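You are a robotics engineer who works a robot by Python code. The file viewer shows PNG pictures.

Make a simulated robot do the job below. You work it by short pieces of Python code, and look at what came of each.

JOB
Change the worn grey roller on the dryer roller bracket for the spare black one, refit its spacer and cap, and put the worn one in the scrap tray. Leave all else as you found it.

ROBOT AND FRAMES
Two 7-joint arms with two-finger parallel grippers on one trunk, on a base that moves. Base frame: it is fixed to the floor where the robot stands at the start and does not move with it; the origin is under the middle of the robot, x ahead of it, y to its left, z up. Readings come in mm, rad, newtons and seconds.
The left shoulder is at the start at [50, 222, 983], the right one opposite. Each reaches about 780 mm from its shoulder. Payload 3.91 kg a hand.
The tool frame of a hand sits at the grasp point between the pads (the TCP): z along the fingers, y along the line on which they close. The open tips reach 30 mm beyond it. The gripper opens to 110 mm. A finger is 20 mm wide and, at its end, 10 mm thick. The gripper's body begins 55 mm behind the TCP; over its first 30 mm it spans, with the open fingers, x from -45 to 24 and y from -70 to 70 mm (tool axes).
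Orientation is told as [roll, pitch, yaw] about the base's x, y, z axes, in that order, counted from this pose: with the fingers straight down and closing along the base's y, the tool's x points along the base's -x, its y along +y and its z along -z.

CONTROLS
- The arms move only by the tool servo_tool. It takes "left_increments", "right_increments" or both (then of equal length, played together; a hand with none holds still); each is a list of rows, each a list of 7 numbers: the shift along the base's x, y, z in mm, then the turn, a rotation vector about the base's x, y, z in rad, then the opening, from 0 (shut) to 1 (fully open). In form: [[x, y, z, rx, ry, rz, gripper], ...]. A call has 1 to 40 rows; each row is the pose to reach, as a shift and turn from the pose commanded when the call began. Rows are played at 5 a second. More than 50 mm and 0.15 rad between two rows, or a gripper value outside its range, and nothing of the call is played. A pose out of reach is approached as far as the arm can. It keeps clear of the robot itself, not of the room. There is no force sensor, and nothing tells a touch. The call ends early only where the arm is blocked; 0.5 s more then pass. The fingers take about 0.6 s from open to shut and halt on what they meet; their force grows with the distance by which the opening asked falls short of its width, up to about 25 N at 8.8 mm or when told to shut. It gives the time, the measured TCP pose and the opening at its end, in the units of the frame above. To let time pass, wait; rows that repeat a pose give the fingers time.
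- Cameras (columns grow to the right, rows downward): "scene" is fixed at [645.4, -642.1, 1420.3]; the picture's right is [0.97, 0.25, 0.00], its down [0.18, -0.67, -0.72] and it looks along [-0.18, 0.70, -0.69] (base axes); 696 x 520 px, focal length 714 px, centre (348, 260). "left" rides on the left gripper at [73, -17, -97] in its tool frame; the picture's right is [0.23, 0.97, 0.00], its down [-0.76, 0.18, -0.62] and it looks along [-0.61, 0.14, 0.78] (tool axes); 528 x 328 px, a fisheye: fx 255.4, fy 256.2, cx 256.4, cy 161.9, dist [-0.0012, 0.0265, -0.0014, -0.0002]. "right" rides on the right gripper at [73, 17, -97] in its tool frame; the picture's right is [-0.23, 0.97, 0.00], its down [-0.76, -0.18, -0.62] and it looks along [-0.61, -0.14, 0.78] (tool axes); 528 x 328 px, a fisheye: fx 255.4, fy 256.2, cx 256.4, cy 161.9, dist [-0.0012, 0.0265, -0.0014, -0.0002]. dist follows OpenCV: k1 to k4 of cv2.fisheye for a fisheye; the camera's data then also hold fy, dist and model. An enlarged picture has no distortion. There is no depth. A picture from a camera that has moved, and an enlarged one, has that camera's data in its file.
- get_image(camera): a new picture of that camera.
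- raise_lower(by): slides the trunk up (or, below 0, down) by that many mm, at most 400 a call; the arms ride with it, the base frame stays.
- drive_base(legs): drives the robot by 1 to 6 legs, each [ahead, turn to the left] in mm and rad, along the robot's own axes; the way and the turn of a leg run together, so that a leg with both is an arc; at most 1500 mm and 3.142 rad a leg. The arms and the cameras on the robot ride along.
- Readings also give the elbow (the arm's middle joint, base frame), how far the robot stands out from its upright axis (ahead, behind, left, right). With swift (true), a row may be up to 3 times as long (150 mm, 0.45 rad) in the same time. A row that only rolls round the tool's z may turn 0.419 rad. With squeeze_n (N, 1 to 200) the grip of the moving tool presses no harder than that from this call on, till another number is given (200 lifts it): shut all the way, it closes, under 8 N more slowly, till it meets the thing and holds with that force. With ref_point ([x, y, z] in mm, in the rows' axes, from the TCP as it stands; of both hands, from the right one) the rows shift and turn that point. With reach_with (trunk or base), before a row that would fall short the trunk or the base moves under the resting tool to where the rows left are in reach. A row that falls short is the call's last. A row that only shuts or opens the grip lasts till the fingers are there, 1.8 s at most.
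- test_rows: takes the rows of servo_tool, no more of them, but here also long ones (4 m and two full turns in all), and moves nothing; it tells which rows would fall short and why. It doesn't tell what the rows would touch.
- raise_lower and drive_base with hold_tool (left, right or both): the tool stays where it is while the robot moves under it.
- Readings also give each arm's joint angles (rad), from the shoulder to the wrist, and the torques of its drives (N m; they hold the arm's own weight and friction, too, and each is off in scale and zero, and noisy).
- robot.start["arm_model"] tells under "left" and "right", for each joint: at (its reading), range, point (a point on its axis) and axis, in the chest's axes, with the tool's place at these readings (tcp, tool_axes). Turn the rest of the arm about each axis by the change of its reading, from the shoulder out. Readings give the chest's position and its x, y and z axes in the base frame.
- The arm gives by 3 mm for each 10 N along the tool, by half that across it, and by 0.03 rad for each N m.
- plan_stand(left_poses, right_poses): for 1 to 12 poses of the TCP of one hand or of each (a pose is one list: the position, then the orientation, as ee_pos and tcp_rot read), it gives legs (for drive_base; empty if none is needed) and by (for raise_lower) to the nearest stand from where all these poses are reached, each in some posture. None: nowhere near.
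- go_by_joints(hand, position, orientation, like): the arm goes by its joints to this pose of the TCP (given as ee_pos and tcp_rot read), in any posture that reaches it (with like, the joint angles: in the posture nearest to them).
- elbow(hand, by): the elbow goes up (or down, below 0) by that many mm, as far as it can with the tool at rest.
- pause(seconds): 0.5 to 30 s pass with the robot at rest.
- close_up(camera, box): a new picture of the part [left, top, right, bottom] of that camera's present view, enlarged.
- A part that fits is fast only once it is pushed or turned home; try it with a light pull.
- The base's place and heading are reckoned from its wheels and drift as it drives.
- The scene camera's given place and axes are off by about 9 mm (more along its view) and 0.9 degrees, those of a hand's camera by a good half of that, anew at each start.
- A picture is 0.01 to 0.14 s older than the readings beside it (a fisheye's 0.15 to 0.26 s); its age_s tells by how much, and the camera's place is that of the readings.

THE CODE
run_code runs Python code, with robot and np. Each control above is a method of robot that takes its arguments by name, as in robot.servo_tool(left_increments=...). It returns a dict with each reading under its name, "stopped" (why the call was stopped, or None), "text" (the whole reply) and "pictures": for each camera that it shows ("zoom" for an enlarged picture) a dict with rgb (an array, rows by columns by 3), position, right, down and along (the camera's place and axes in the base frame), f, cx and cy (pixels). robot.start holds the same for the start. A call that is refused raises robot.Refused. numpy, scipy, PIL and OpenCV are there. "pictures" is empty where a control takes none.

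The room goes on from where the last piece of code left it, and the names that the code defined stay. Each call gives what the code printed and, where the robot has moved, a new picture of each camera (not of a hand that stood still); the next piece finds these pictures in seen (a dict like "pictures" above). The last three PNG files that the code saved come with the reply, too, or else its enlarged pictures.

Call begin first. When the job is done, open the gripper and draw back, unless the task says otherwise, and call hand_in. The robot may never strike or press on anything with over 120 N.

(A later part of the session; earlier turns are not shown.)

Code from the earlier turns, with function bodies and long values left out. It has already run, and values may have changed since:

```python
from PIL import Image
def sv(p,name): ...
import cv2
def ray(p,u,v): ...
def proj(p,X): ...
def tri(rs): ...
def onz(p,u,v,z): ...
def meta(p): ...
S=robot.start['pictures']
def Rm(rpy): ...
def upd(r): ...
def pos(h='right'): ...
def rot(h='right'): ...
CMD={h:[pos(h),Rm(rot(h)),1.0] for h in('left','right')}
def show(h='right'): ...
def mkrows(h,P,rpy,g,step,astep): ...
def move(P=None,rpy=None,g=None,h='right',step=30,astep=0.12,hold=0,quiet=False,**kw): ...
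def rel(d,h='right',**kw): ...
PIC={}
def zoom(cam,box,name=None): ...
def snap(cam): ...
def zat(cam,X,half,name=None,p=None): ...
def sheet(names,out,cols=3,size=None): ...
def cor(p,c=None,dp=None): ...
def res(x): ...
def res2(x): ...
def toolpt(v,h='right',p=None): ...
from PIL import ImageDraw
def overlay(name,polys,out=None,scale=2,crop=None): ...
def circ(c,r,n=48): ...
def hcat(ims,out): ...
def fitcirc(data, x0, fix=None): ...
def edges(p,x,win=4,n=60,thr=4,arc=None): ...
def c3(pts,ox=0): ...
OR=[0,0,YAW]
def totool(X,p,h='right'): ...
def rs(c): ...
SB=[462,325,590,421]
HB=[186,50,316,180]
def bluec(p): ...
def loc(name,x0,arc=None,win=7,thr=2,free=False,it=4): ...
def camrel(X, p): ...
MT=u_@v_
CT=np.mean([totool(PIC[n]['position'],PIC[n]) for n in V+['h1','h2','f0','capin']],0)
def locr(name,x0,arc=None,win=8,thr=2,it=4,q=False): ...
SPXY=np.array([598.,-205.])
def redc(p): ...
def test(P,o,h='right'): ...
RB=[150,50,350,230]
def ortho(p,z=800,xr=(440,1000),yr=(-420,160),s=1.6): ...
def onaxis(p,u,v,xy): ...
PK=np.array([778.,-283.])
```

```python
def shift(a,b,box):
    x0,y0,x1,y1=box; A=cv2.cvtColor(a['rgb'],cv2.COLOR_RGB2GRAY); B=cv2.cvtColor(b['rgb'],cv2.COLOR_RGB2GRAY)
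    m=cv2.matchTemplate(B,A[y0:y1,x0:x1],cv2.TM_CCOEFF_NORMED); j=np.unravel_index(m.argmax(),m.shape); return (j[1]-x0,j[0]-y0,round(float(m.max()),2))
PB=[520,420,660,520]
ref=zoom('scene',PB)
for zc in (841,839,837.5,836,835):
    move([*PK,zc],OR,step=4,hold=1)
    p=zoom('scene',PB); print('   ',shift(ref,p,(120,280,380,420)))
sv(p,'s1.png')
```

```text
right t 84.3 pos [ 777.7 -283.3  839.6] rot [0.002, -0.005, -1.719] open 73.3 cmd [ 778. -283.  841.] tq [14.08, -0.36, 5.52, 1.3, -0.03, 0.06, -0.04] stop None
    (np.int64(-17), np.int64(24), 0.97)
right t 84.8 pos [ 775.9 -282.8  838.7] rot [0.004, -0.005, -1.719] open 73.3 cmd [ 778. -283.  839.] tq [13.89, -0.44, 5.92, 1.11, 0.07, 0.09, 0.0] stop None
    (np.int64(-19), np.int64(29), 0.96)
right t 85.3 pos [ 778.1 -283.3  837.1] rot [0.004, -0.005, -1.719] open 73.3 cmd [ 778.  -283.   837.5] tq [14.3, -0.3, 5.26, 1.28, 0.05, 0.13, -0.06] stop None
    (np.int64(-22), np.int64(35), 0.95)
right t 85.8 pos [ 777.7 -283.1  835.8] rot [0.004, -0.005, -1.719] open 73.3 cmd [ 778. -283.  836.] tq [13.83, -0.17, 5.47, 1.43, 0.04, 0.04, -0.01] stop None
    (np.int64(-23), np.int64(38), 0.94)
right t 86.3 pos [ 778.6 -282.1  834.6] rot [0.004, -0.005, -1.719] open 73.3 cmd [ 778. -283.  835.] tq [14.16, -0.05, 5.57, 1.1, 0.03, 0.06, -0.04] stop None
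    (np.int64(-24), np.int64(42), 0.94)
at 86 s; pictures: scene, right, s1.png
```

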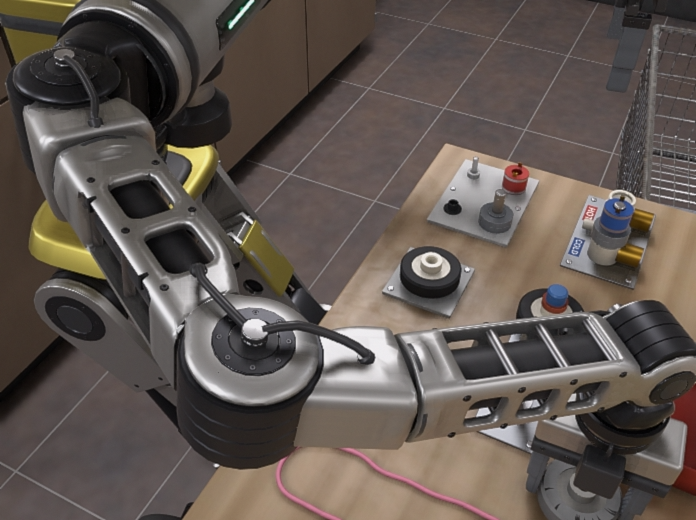

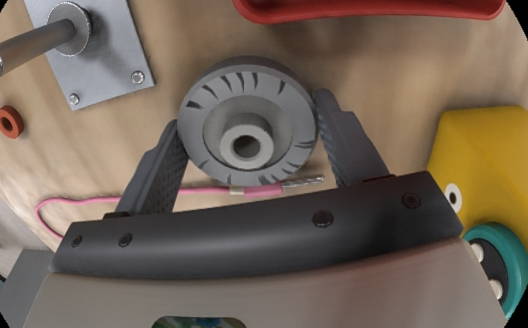

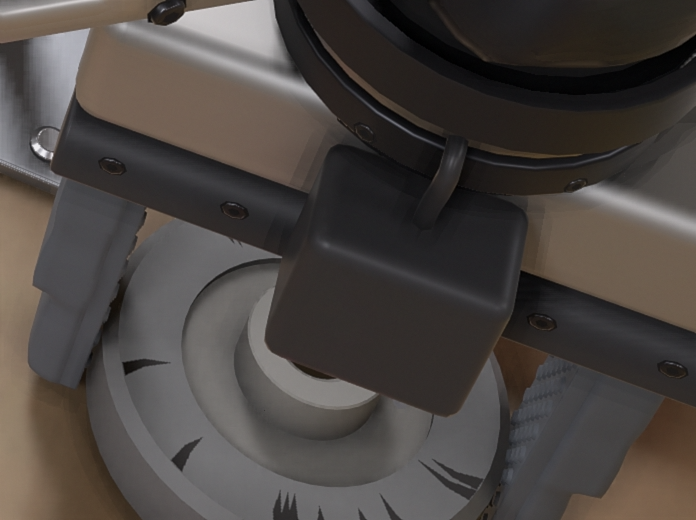

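```python
ref=zoom('scene',PB); last=0
for zc in (834,833,832,831,830):
    move([*PK,zc],OR,step=4,hold=1)
    p=zoom('scene',PB); s_=shift(ref,p,(100,330,340,470)); print('   ',s_)
    if s_[1]-last<1: break
    last=s_[1]
sv(p,'s1.png')
```

```text
right t 86.8 pos [ 778.6 -282.1  834.6] rot [0.004, -0.005, -1.719] open 73.3 cmd [ 778. -283.  834.] tq [12.46, -0.67, 5.28, 0.94, 0.07, -0.1, -0.1] stop None
    (np.int64(-1), np.int64(1), 0.99)
right t 87.3 pos [ 778.6 -282.1  834.6] rot [0.004, -0.004, -1.719] open 73.3 cmd [ 778. -283.  833.] tq [12.68, 0.15, 4.66, 1.4, 0.15, 0.09, -0.04] stop None
    (np.int64(-1), np.int64(1), 0.99)
at 87 s; pictures: scene, s1.png
```

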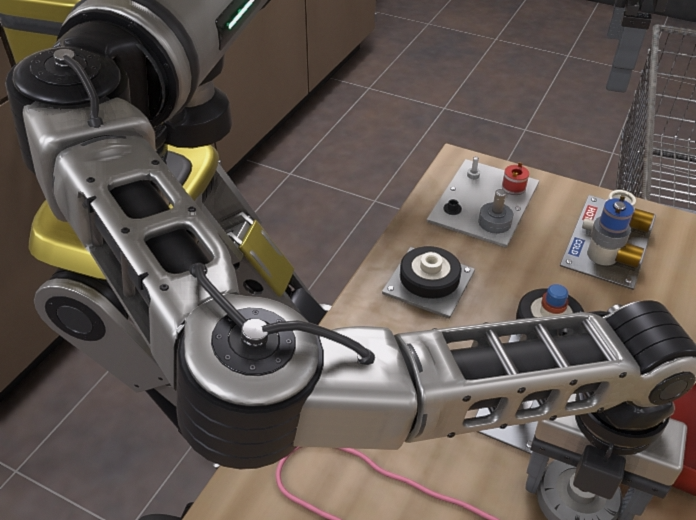

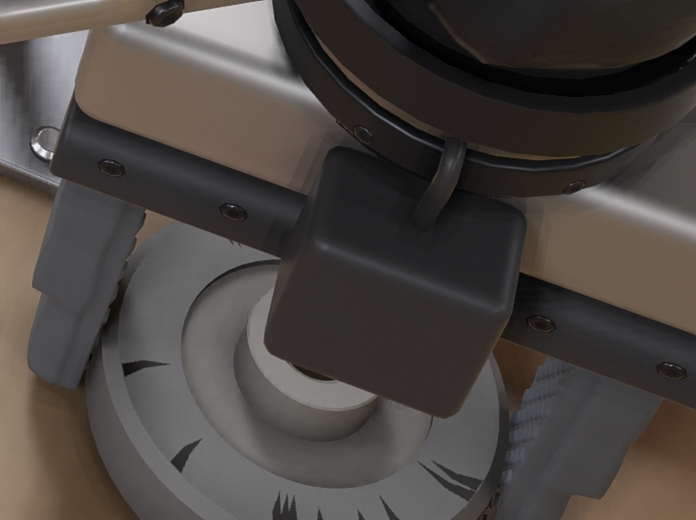

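```python
move([*PK,834.3],OR)
move(g=0.75,hold=2)
move(g=0.86,hold=1)
move([*PK,880],OR,step=10,hold=1)
zoom('right',RB,'worn_tbl'); locr('worn_tbl',[*PK,824.5,23.05],(-0.3,1),win=10)
move([*PK,940],OR,step=20)
move([592,-32,940],OR,step=30,hold=2)
zoom('right',HB,'sp1')
zat('scene',[592,-32,835],58,'s1')
```

```text
right t 87.7 pos [ 778.6 -282.2  834.6] rot [0.0, -0.001, -1.716] open 73.3 cmd [ 778.  -283.   834.3] tq [13.75, 1.38, 5.1, 0.65, -0.09, 0.35, -0.06] stop None
right t 88.7 pos [ 778.7 -283.5  833.7] rot [0.0, -0.001, -1.716] open 82.3 cmd [ 778.  -283.   834.3] tq [14.07, 0.51, 5.31, 1.18, 0.1, 0.11, -0.03] stop None
right t 89.5 pos [ 778.7 -283.6  833.7] rot [0.0, -0.001, -1.716] open 94.0 cmd [ 778.  -283.   834.3] tq [13.94, -0.19, 5.25, 1.5, 0.11, 0.17, -0.06] stop None
right t 91.1 pos [ 778.2 -283.9  879.8] rot [-0.002, -0.004, -1.718] open 94.0 cmd [ 778. -283.  880.] tq [14.06, -0.14, 5.25, 1.43, 0.09, 0.12, -0.01] stop None
worn_tbl [ 777.01 -282.97  823.42   23.05] rms 0.06 n 54 cam-rel [ 0.07 -0.37 55.51]
right t 92.1 pos [ 778.6 -283.6  940.3] rot [0.001, -0.001, -1.716] open 94.0 cmd [ 778. -283.  940.] tq [13.64, -1.39, 5.17, 0.54, 0.11, 0.15, -0.06] stop None
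right t 94.8 pos [591.3 -32.8 939.5] rot [0.0, -0.006, -1.718] open 94.0 cmd [592. -32. 940.] tq [10.92, -0.35, 5.73, 1.13, 0.16, 0.05, 0.0] stop None
at 95 s; pictures: scene, right, worn_tbl.png, sp1.png, s1.png
```

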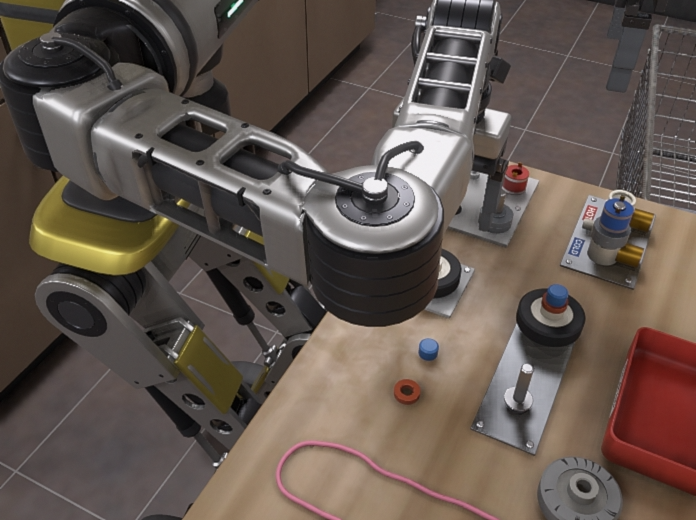

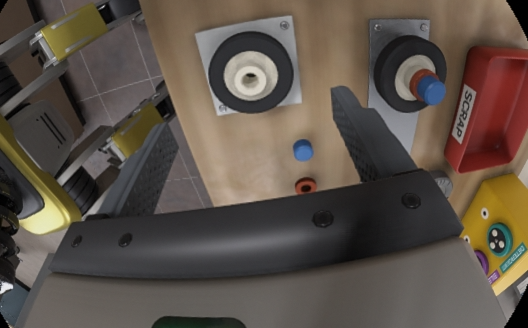

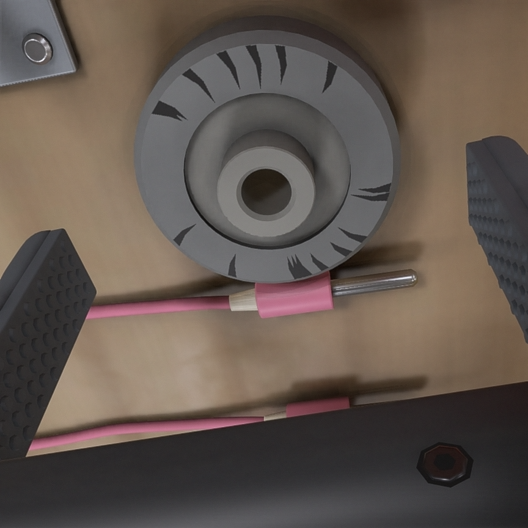

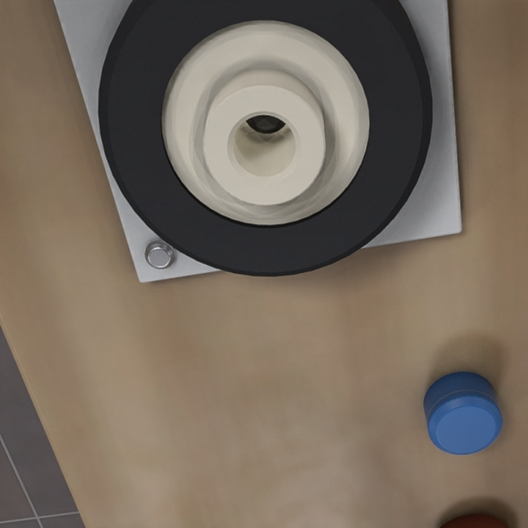

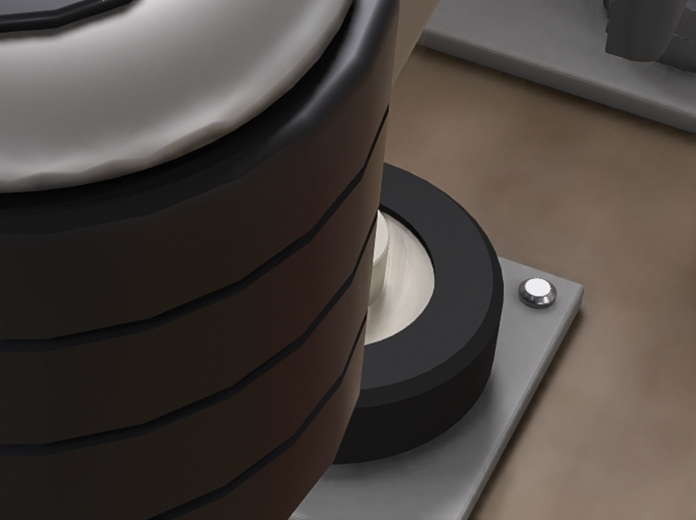

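```python
x,e=fitcirc([('sp1',[(163,125),(266,20),(369,122),(268,226),(195,50),(340,193)])],[592,-32,830,23.05],fix={3:23.05}); print(x,e)
x,c=locr('sp1',x,(-0.3,1))
SP=x.copy()
move([SP[0],SP[1],890],OR,step=12,hold=2)
zoom('right',RB,'sp2'); x2,c=locr('sp2',SP,(-0.3,1))
x3,e=fitcirc([(n,edges(n,xx,win=3,arc=(-0.3,1))) for n,xx in(('sp1',x),('sp2',x2))],x); print(x3,e)
```

```text
[588.19 -37.24 825.5   23.05] 0.1950963780468853
sp1 [588.36 -37.01 826.35  23.05] rms 0.26 n 47 cam-rel [ -4.32  -1.73 113.01]
right t 96.3 pos [586.8 -37.7 889.6] rot [0.0, -0.003, -1.715] open 94.0 cmd [588.36 -37.01 890.  ] tq [11.76, -0.24, 5.18, 1.81, 0.06, 0.12, -0.03] stop None
sp2 [588.29 -37.12 826.53  23.05] rms 0.30 n 49 cam-rel [ 1.08  2.1  62.33]
[588.63 -36.08 829.03  22.82] 0.13496765848029063
at 96 s; pictures: scene, right, sp2.png
```

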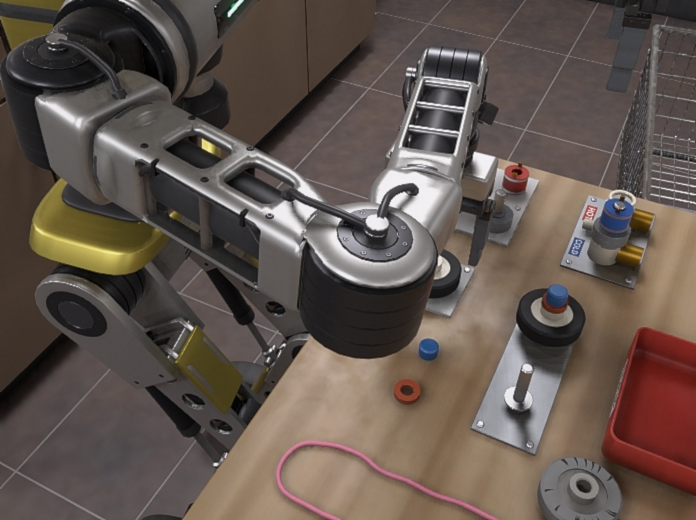

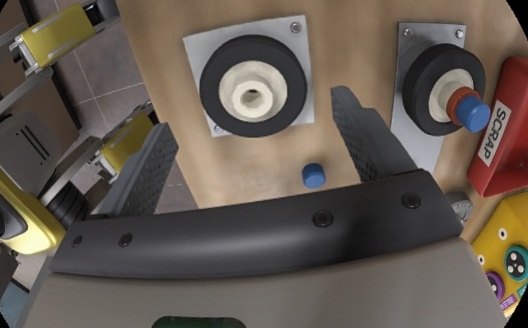

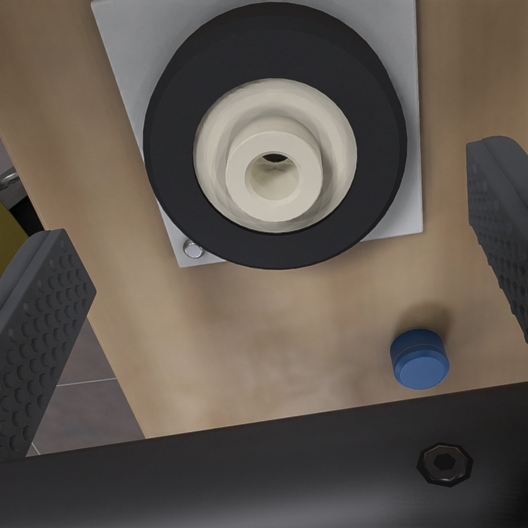

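```python
SP=np.array([588.6,-36.1,829.2,23.05])
move([589.0,-36.4,841],OR,step=8,hold=2)
zoom('right',RB,'sp3'); x2,c=locr('sp3',SP,(0.0,1))
xw,e=fitcirc([('worn_in',[(198,290),(262,238),(324,288),(260,343),(216,252),(306,328)])],[711,-187,933.5,12.5],fix={2:933.5}); print(xw,e)
xw,c=locr('worn_in',xw,win=4)
RH=xw[3]
xs,c=locr('sp3',[x2[0],x2[1],x2[2]+10,RH],win=5)
overlay('sp3',[(circ(x2,23.05),'red'),(circ(xs,RH),'red')],'o1.png')
```

```text
right t 98.2 pos [587.3 -34.5 841.3] rot [0.001, -0.003, -1.715] open 94.0 cmd [589.  -36.4 841. ] tq [11.45, -0.85, 5.09, 2.07, 0.09, 0.15, -0.06] stop None
sp3 [589.49 -37.57 825.19  23.05] rms 0.13 n 45 cam-rel [-2.16  0.59 14.98]
[ 711.02 -186.68  933.5    12.93] 0.1144078554527458
worn_in [ 710.96 -186.61  933.51   12.93] rms 0.13 n 90 cam-rel [ 0.72 -0.53 -0.01]
sp3 [589.89 -35.07 839.71  12.93] rms 0.14 n 86 cam-rel [0.34 0.65 0.46]
at 98 s; pictures: scene, right, sp3.png, o1.png
```

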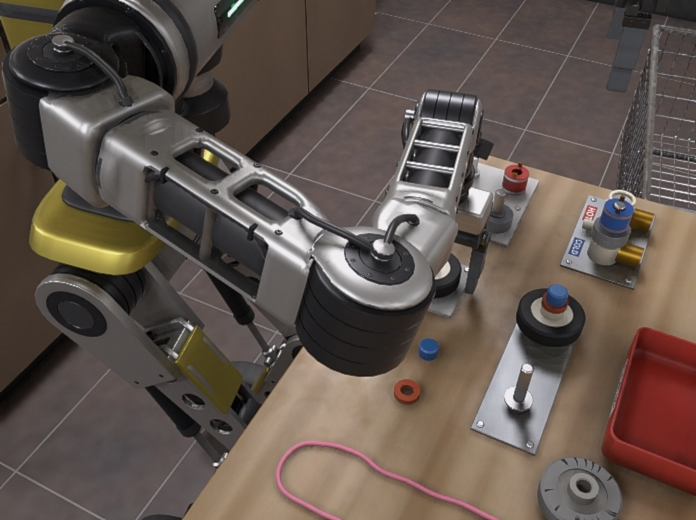

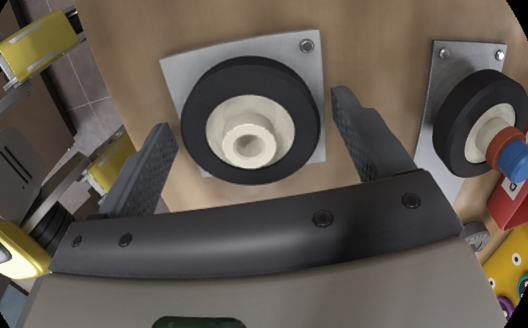

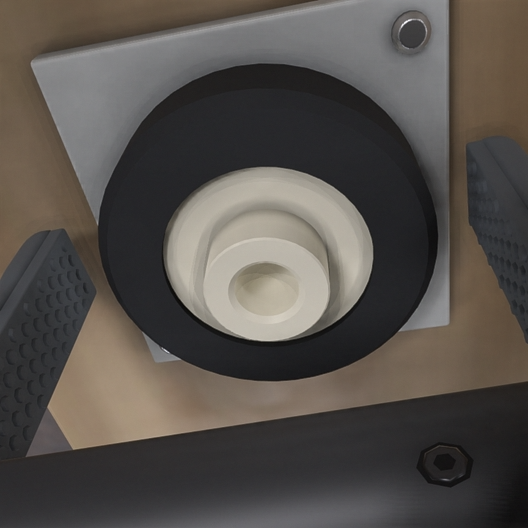

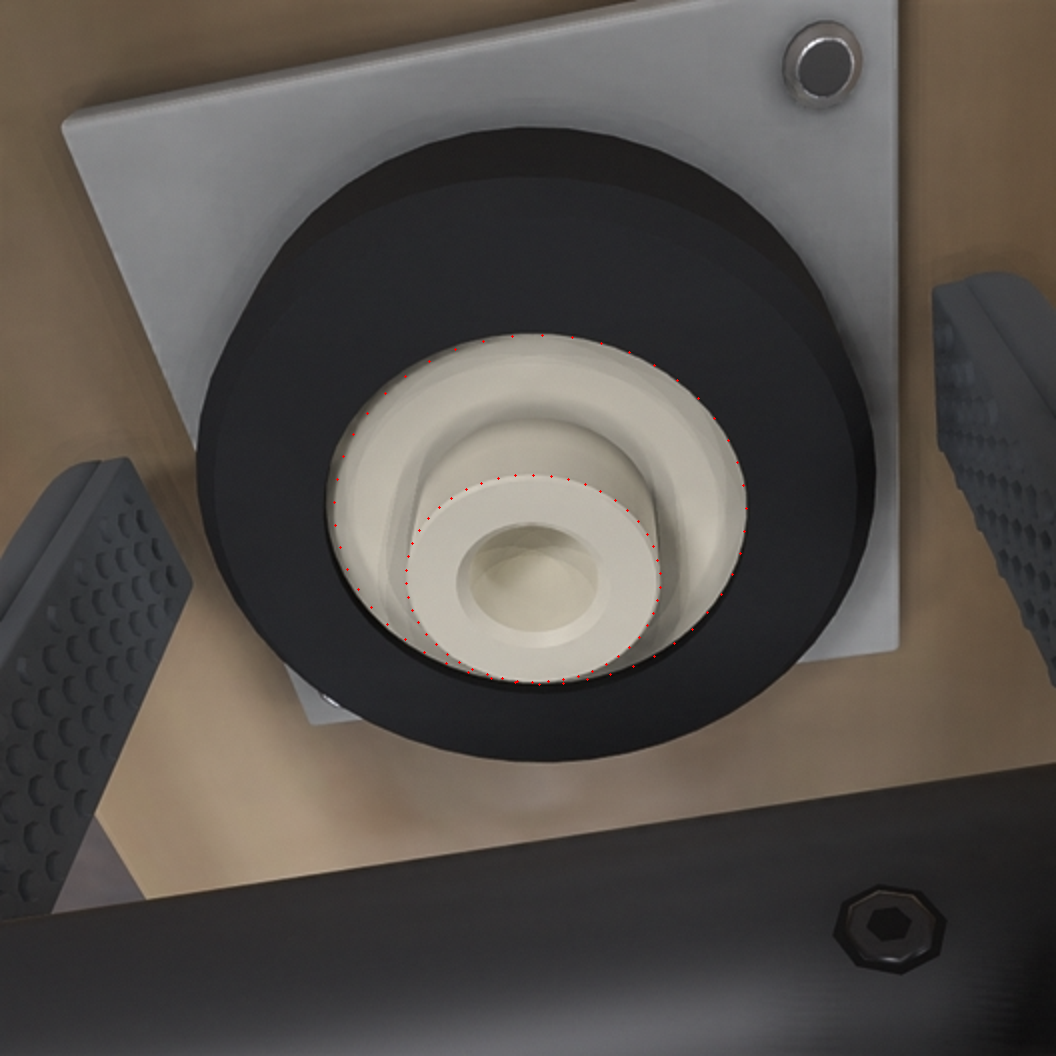

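```python
rel([0.9,-0.1,-0.3],hold=1)
move(g=0.0,hold=3,squeeze_n=25)
rel([0,0,25],step=4,hold=1)
move([*CMD['right'][0][:2],935],OR,step=12,hold=2)
zoom('right',RB,'new_in')
def intool(p,v):
    # base point of a tool-frame point, by the camera's own pose
    A=np.c_[p['right'],p['down'],p['along']]
    return p['position']+A@(MT.T@(np.array(v,float)-CT))
xs,c=locr('new_in',[*intool(PIC['new_in'],[0.5,-0.5,0]),RH],win=5)
```

```text
right t 98.7 pos [588.6 -36.8 841.1] rot [0.0, -0.003, -1.715] open 94.0 cmd [589.9 -36.5 840.7] tq [11.91, -1.57, 5.39, 1.8, 0.09, 0.1, -0.1] stop None
right t 99.9 pos [588.7 -36.7 841.2] rot [0.0, -0.003, -1.715] open 73.3 cmd [589.9 -36.5 840.7] tq [11.29, -1.22, 5.27, 2.14, 0.05, 0.11, -0.06] stop None
right t 101.6 pos [589.7 -37.7 865.2] rot [0.0, -0.003, -1.715] open 73.3 cmd [589.9 -36.5 865.7] tq [12.17, -1.42, 5.61, 1.72, 0.12, 0.2, -0.01] stop None
right t 103.3 pos [588.9 -38.  934. ] rot [0.0, -0.003, -1.715] open 73.3 cmd [589.9 -36.5 935. ] tq [11.88, -0.86, 5.53, 0.68, 0.15, 0.2, -0.03] stop None
new_in [587.21 -35.61 933.9   12.93] rms 0.16 n 85 cam-rel [ 0.89 -0.47  0.09]
at 103 s; pictures: scene, right, new_in.png
```

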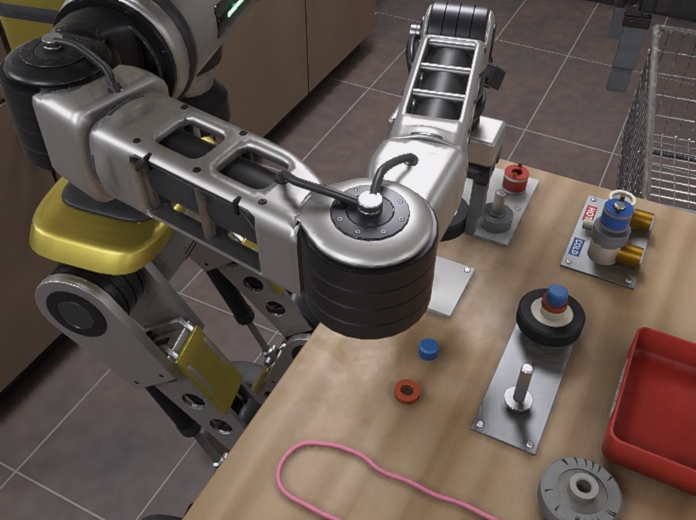

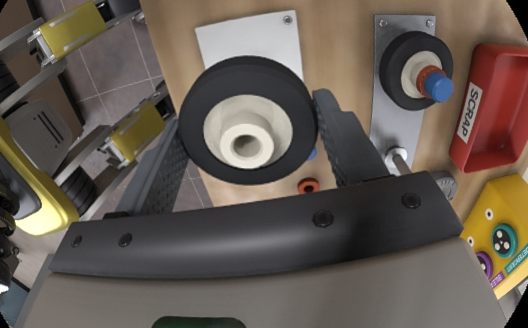

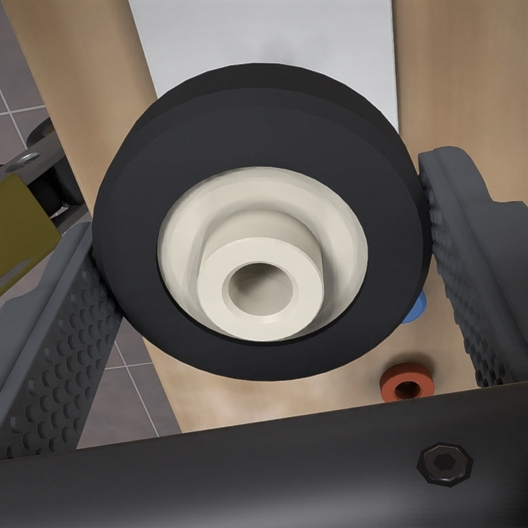

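```python
move([712.6,-189.2,935],OR,step=25,hold=1)
move([712.6,-189.2,908],OR,step=7,hold=2)
SB2=[452,295,600,406]
def hubscene(name,zh):
    zoom('scene',SB2,name); x=np.array([711.7,-189,zh,RH])
    for i in range(4):
        E=edges(name,x,win=8 if i<2 else 3,thr=3,n=90,arc=(-0.4,1)); x,e=fitcirc([(name,E)],x,fix={2:zh,3:RH})
    print('scene hub',x,e,len(E)); return x
x=hubscene('s1',pos()[2]-0.7)
overlay('s1',[(circ(x,RH),'red'),(circ([711.7,-189,x[2]],7),'lime')],'o1.png')
```

```text
right t 105.4 pos [ 710.3 -189.8  933.1] rot [0.0, -0.003, -1.715] open 73.3 cmd [ 712.6 -189.2  935. ] tq [13.57, -0.02, 6.06, 1.21, -0.03, 0.17, 0.0] stop None
right t 106.7 pos [ 713.5 -188.9  906.6] rot [0.0, -0.003, -1.715] open 73.3 cmd [ 712.6 -189.2  908. ] tq [12.83, -0.78, 5.94, 1.18, -0.01, 0.14, 0.0] stop None
scene hub [ 711.85 -189.35  905.9    12.93] 0.23478997626749432 55
at 107 s; pictures: scene, right, s1.png, o1.png
```

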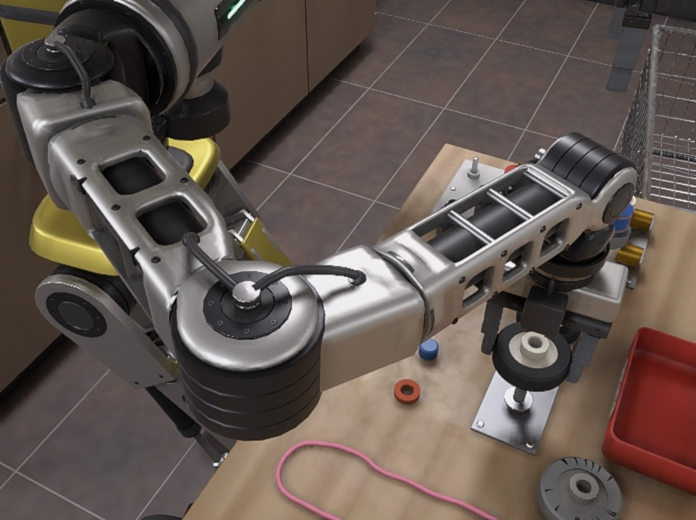

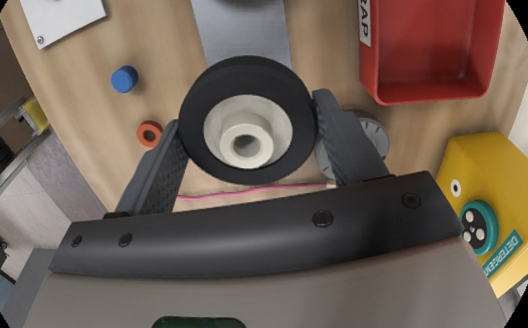

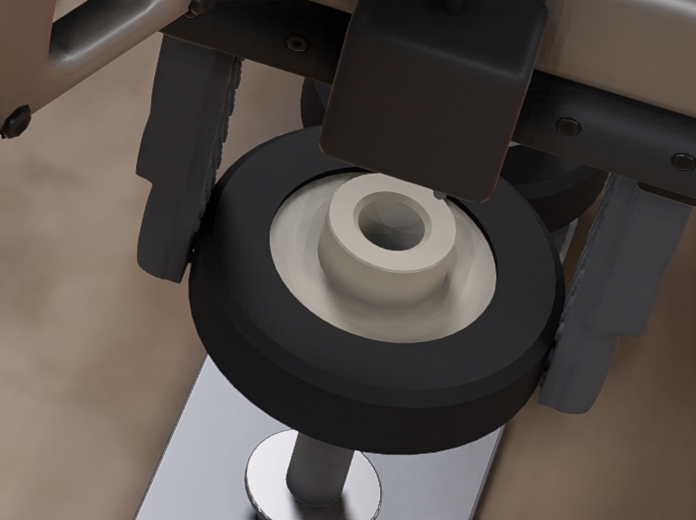

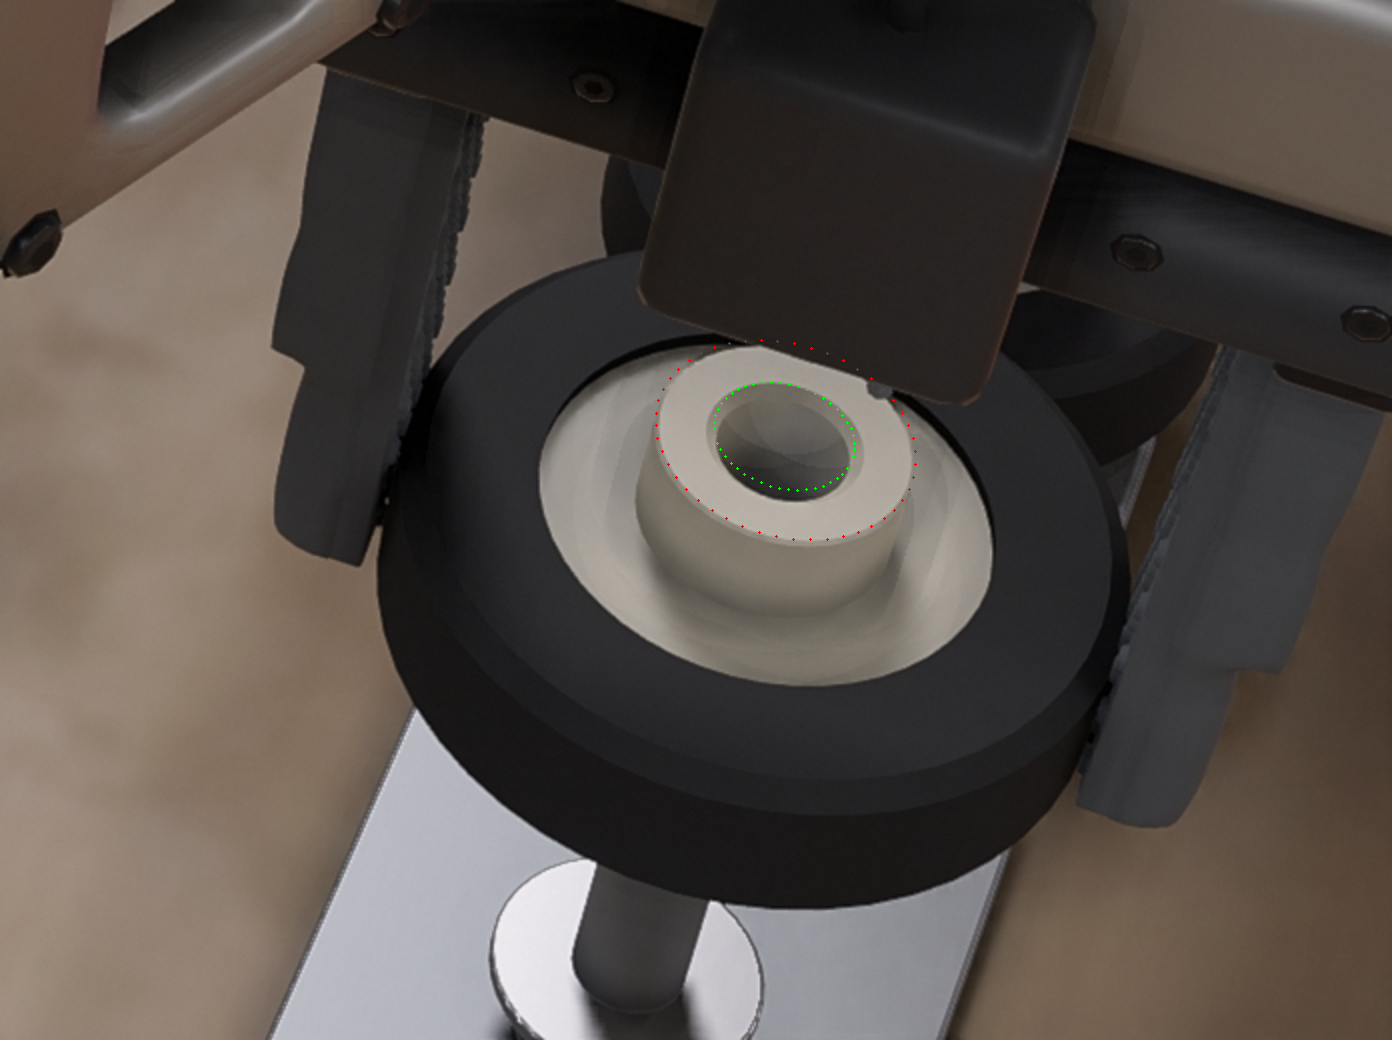

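```python
def descend(xy,zs,tol=2.8,step=2):
    for zc in zs:
        move([*xy,zc],OR,step=step,hold=1)
        if pos()[2]-zc>tol: print('LAG'); return False
    return True
ok=descend([712.5,-189.2],[903,900,897,893,888])
zoom('scene',SB2,'s1'); zoom('right',RB,'h1')
```

```text
right t 107.6 pos [ 711.6 -188.8  902.2] rot [0.0, -0.003, -1.715] open 73.3 cmd [ 712.5 -189.2  903. ] tq [12.9, -0.39, 5.76, 1.19, 0.04, 0.09, -0.07] stop None
right t 108.3 pos [ 712.9 -189.1  900.7] rot [0.0, -0.003, -1.715] open 73.3 cmd [ 712.5 -189.2  900. ] tq [12.79, 0.03, 5.79, 1.42, 0.0, 0.07, -0.02] stop None
right t 109.0 pos [ 713.9 -188.4  898.1] rot [-0.001, -0.004, -1.718] open 73.3 cmd [ 712.5 -189.2  897. ] tq [12.99, -0.85, 5.96, 1.73, 0.08, 0.1, 0.03] stop None
right t 109.7 pos [ 711.4 -187.8  891.6] rot [0.002, -0.002, -1.716] open 73.3 cmd [ 712.5 -189.2  893. ] tq [12.78, -0.47, 6.04, 1.26, 0.02, 0.08, -0.07] stop None
right t 110.6 pos [ 712.7 -188.5  888. ] rot [0.002, -0.002, -1.716] open 73.3 cmd [ 712.5 -189.2  888. ] tq [12.93, -0.64, 5.81, 1.26, 0.02, 0.1, -0.06] stop None
at 111 s; pictures: scene, right, s1.png, h1.png
```

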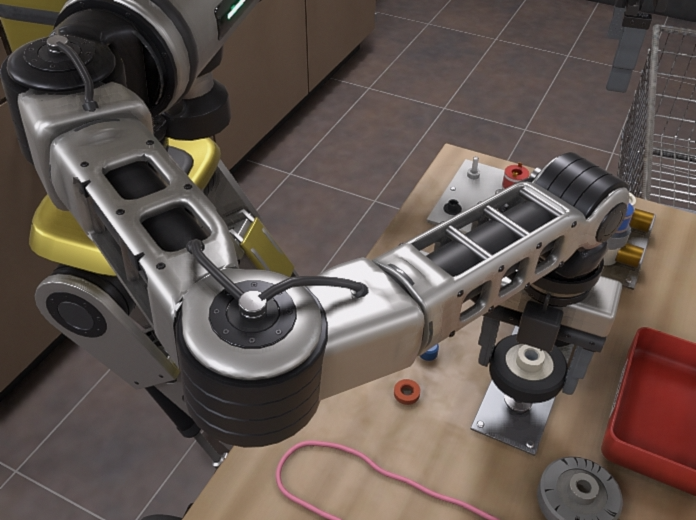

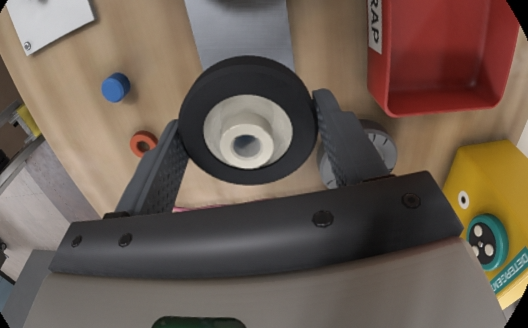

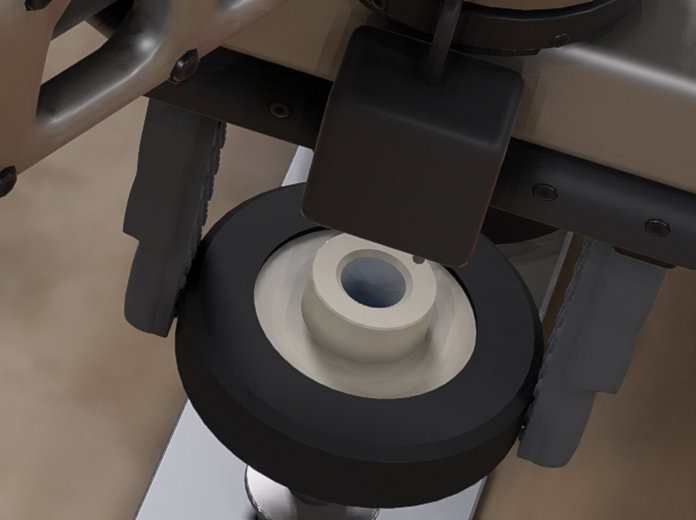

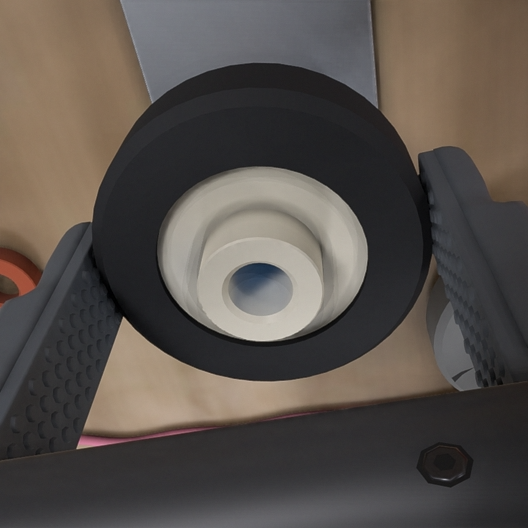

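```python
ok=descend([712.4,-189.1],[878,868,858,852],step=3)
if ok: descend([712.4,-189.1],[850,848.5,847],step=3)
zoom('scene',[452,325,600,436],'s1'); zoom('right',RB,'h1')
xs,c=locr('h1',[*intool(PIC['h1'],[0.5,-0.5,0]),RH],win=5)
```

```text
right t 111.7 pos [ 712.6 -188.7  876.8] rot [0.002, -0.002, -1.716] open 73.3 cmd [ 712.4 -189.1  878. ] tq [12.92, -0.57, 5.89, 1.36, 0.07, 0.07, -0.09] stop None
right t 112.9 pos [ 712.5 -188.2  867.4] rot [0.0, -0.004, -1.719] open 73.3 cmd [ 712.4 -189.1  868. ] tq [11.92, -1.47, 5.45, 2.38, 0.5, -0.03, -0.04] stop None
right t 114.0 pos [ 712.5 -189.7  855.2] rot [-0.001, -0.002, -1.717] open 73.3 cmd [ 712.4 -189.1  858. ] tq [13.08, -0.47, 5.94, 1.63, -0.01, 0.06, -0.04] stop None
right t 114.8 pos [ 711.8 -188.1  851.3] rot [-0.001, -0.002, -1.717] open 73.3 cmd [ 712.4 -189.1  852. ] tq [12.93, -0.5, 5.76, 1.72, 0.03, 0.06, -0.03] stop None
right t 115.3 pos [ 711.8 -189.6  850.8] rot [-0.001, -0.002, -1.717] open 73.3 cmd [ 712.4 -189.1  850. ] tq [12.83, -0.58, 5.71, 1.5, 0.05, 0.07, -0.09] stop None
right t 115.8 pos [ 711.9 -189.5  850.7] rot [-0.001, -0.002, -1.717] open 73.3 cmd [ 712.4 -189.1  848.5] tq [11.83, -0.33, 5.22, 1.55, 0.13, 0.21, -0.05] stop None
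right t 116.3 pos [ 711.9 -189.5  850.7] rot [-0.001, -0.002, -1.717] open 73.3 cmd [ 712.4 -189.1  847. ] tq [10.04, -1.04, 4.05, 1.09, 0.06, -0.04, -0.07] stop None
LAG
h1 [ 710.47 -187.66  848.54   12.93] rms 0.26 n 82 cam-rel [ 0.15 -0.72  1.07]
at 116 s; pictures: scene, right, s1.png, h1.png
```

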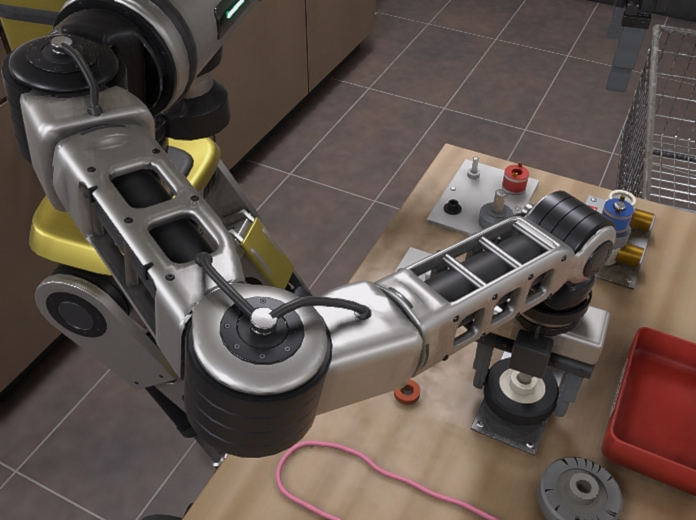

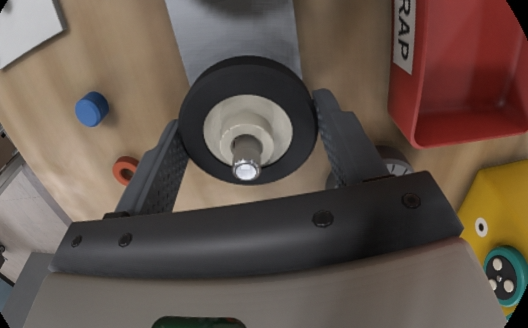

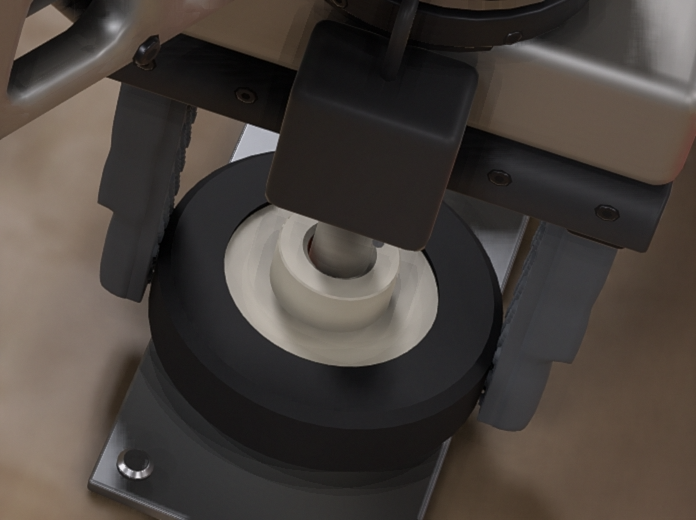

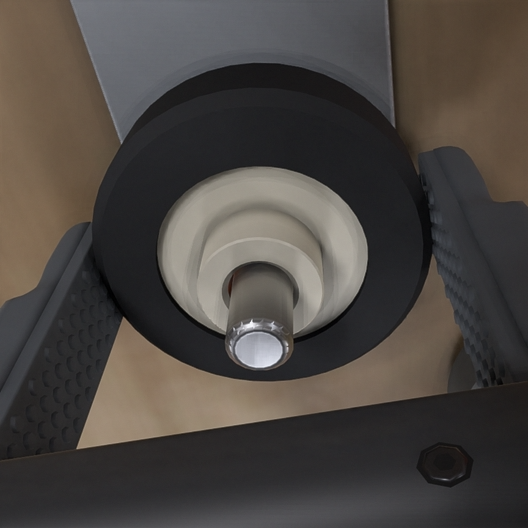

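```python
move([712.2,-189.1,849.5],OR)
move(g=0.76,hold=2)
move(g=0.86,hold=1)
move([712.2,-189.1,915],OR,step=12,hold=1)
zoom('scene',SB,'s1')
move([*SPXY,915],OR,step=25,g=0.45)
move([*SPXY,850],OR,step=15,hold=2)
RS=13.85
for n,v in(('sp_in',[0.3,0,23.5]),('sp_tbl',[0,0,52])): locr(n,[*intool(PIC[n],v),RS],win=7)
zoom('right',HB,'h1'); x,c=locr('h1',[*SPXY,808,RS],win=9)
overlay('h1',[(circ(x,RS),'lime')],'o1.png')
```

```text
right t 116.8 pos [ 711.9 -189.5  850.7] rot [-0.001, -0.002, -1.717] open 73.3 cmd [ 712.2 -189.1  849.5] tq [12.65, 0.13, 5.43, 2.14, 0.11, 0.14, 0.03] stop None
right t 118.0 pos [ 712.2 -189.3  848.1] rot [-0.001, -0.002, -1.717] open 83.2 cmd [ 712.2 -189.1  849.5] tq [13.11, 0.18, 5.72, 1.72, 0.06, 0.14, -0.06] stop None
right t 118.8 pos [ 712.2 -189.3  848.2] rot [-0.001, -0.002, -1.717] open 94.1 cmd [ 712.2 -189.1  849.5] tq [12.43, -0.18, 5.41, 1.64, 0.07, 0.14, -0.06] stop None
right t 120.4 pos [ 710.5 -188.3  915.5] rot [-0.001, -0.002, -1.717] open 94.1 cmd [ 712.2 -189.1  915. ] tq [12.77, -0.2, 5.6, 1.26, 0.06, 0.15, -0.02] stop None
right t 121.9 pos [ 598.5 -205.3  916. ] rot [0.004, -0.001, -1.718] open 50.1 cmd [ 598. -205.  915.] tq [9.52, -0.13, 5.14, 1.11, 0.19, 0.24, -0.03] stop None
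right t 123.4 pos [ 596.3 -204.9  848.9] rot [0.002, -0.003, -1.718] open 50.1 cmd [ 598. -205.  850.] tq [9.66, 0.25, 4.76, 2.25, 0.06, 0.17, -0.07] stop None
sp_in [ 711.56 -188.3   895.99   13.85] rms 0.18 n 71 cam-rel [ 0.67 -0.25 22.7 ]
sp_tbl [ 597.68 -203.43  809.25   13.85] rms 0.06 n 90 cam-rel [ 1.2   0.47 50.51]
h1 [ 596.8  -202.85  809.29   13.85] rms 0.07 n 90 cam-rel [ 1.29 -0.11 41.03]
at 123 s; pictures: scene, right, s1.png, h1.png, o1.png
```

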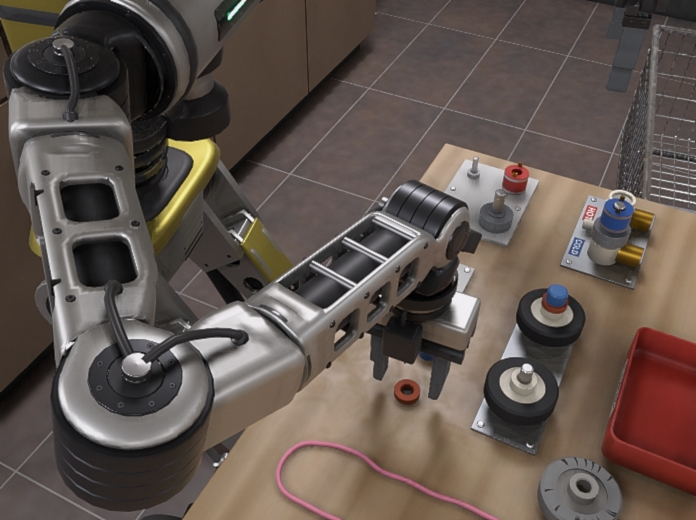

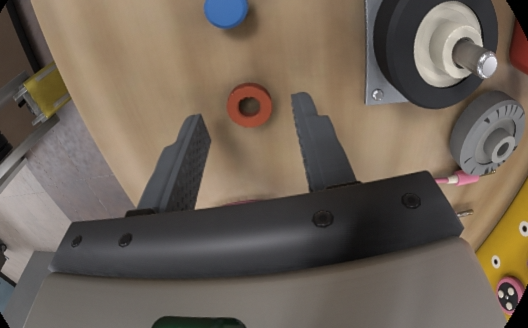

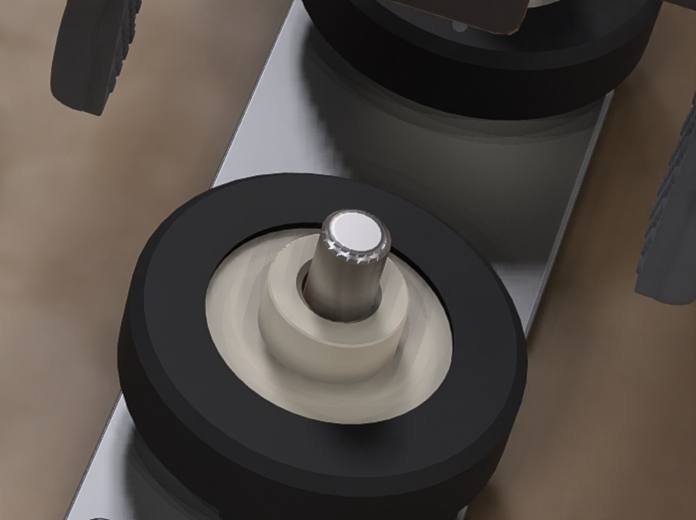

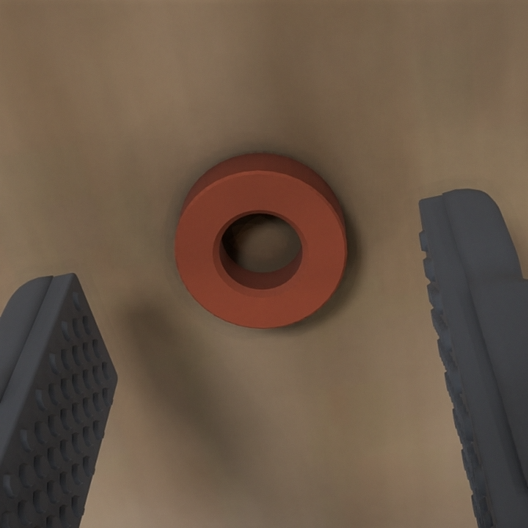

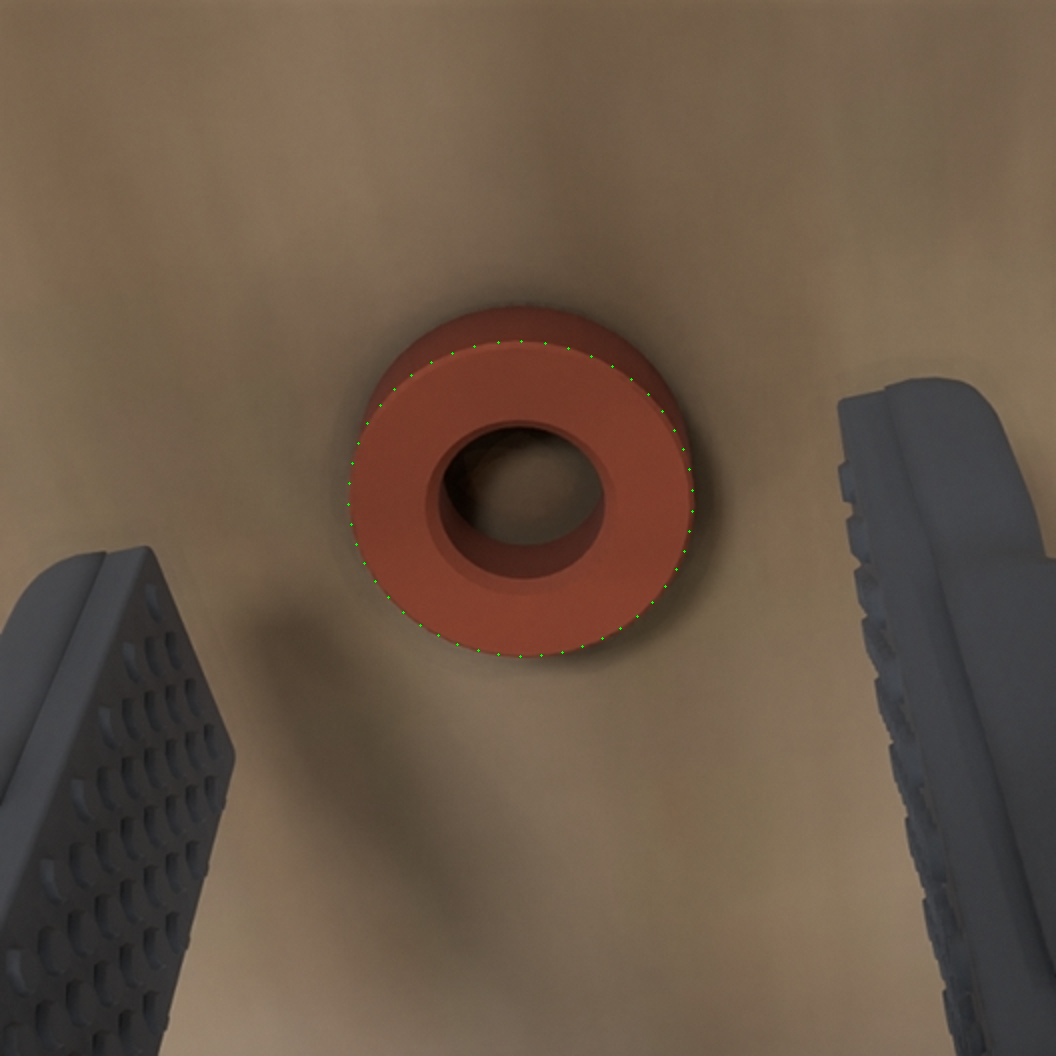

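```python
move([598.2,-204.4,831.7],OR,step=6,hold=2)
zoom('right',HB,'h1'); x,c=locr('h1',[*intool(PIC['h1'],[0.7,-0.2,22.7]),RS],win=7)
move(g=0.0,hold=3,squeeze_n=15)
move([598.2,-204.4,912],OR,step=15,hold=1)
zoom('right',HB,'h2'); x,csp=locr('h2',[*intool(PIC['h2'],[0.7,-0.2,22.7]),RS],win=7)
move([712.5,-189.2,912],OR,step=20,hold=1)
move([712.5,-189.2,902],OR,step=5,hold=2)
zoom('right',HB,'h3')
SB3=[468,315,584,402]
def sscene(name,zh,r,arc=None,win=8):
    zoom('scene',SB3,name); x=np.array([711.7,-189,zh,r])
    for i in range(4):
        E=edges(name,x,win=win if i<2 else 3,thr=2,n=90,arc=arc); x,e=fitcirc([(name,E)],x,fix={2:zh,3:r})
    print('scene',x,e,len(E)); return x
x=sscene('s1',902-0.8-23.2,RS)
overlay('s1',[(circ(x,RS),'yellow'),(circ([711.7,-189,x[2]],7),'lime'),(circ([711.7,-189,866.5],4.6),'lime')],'o1.png')
```

```text
right t 124.7 pos [ 598.7 -203.7  831.8] rot [0.002, -0.003, -1.718] open 50.1 cmd [ 598.2 -204.4  831.7] tq [8.96, 0.32, 4.89, 2.17, 0.03, 0.07, -0.06] stop None
h1 [ 598.11 -203.5   807.45   13.85] rms 0.12 n 87 cam-rel [-0.1  -1.05 23.64]
right t 126.7 pos [ 598.7 -203.7  831.7] rot [0.002, -0.003, -1.718] open 27.2 cmd [ 598.2 -204.4  831.7] tq [9.39, 0.53, 4.95, 2.24, 0.1, 0.1, -0.03] stop None
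right t 128.3 pos [ 597.4 -204.8  911.5] rot [0.002, -0.003, -1.718] open 27.2 cmd [ 598.2 -204.4  912. ] tq [9.39, -0.94, 5.05, 0.9, 0.16, 0.24, -0.01] stop None
h2 [ 595.67 -205.16  886.62   13.85] rms 0.14 n 72 cam-rel [-1.36 -0.65 24.48]
right t 130.1 pos [ 711.2 -189.   911.2] rot [0.0, -0.004, -1.716] open 27.2 cmd [ 712.5 -189.2  912. ] tq [12.57, -0.91, 5.89, 0.94, 0.13, 0.11, -0.14] stop None
right t 131.0 pos [ 711.3 -186.4  902.1] rot [-0.002, -0.004, -1.716] open 27.2 cmd [ 712.5 -189.2  902. ] tq [12.44, -0.42, 5.62, 1.14, 0.05, 0.14, -0.03] stop None
scene [ 710.62 -190.59  878.     13.85] 0.2306448220741757 83
at 131 s; pictures: scene, right, h3.png, s1.png, o1.png
```

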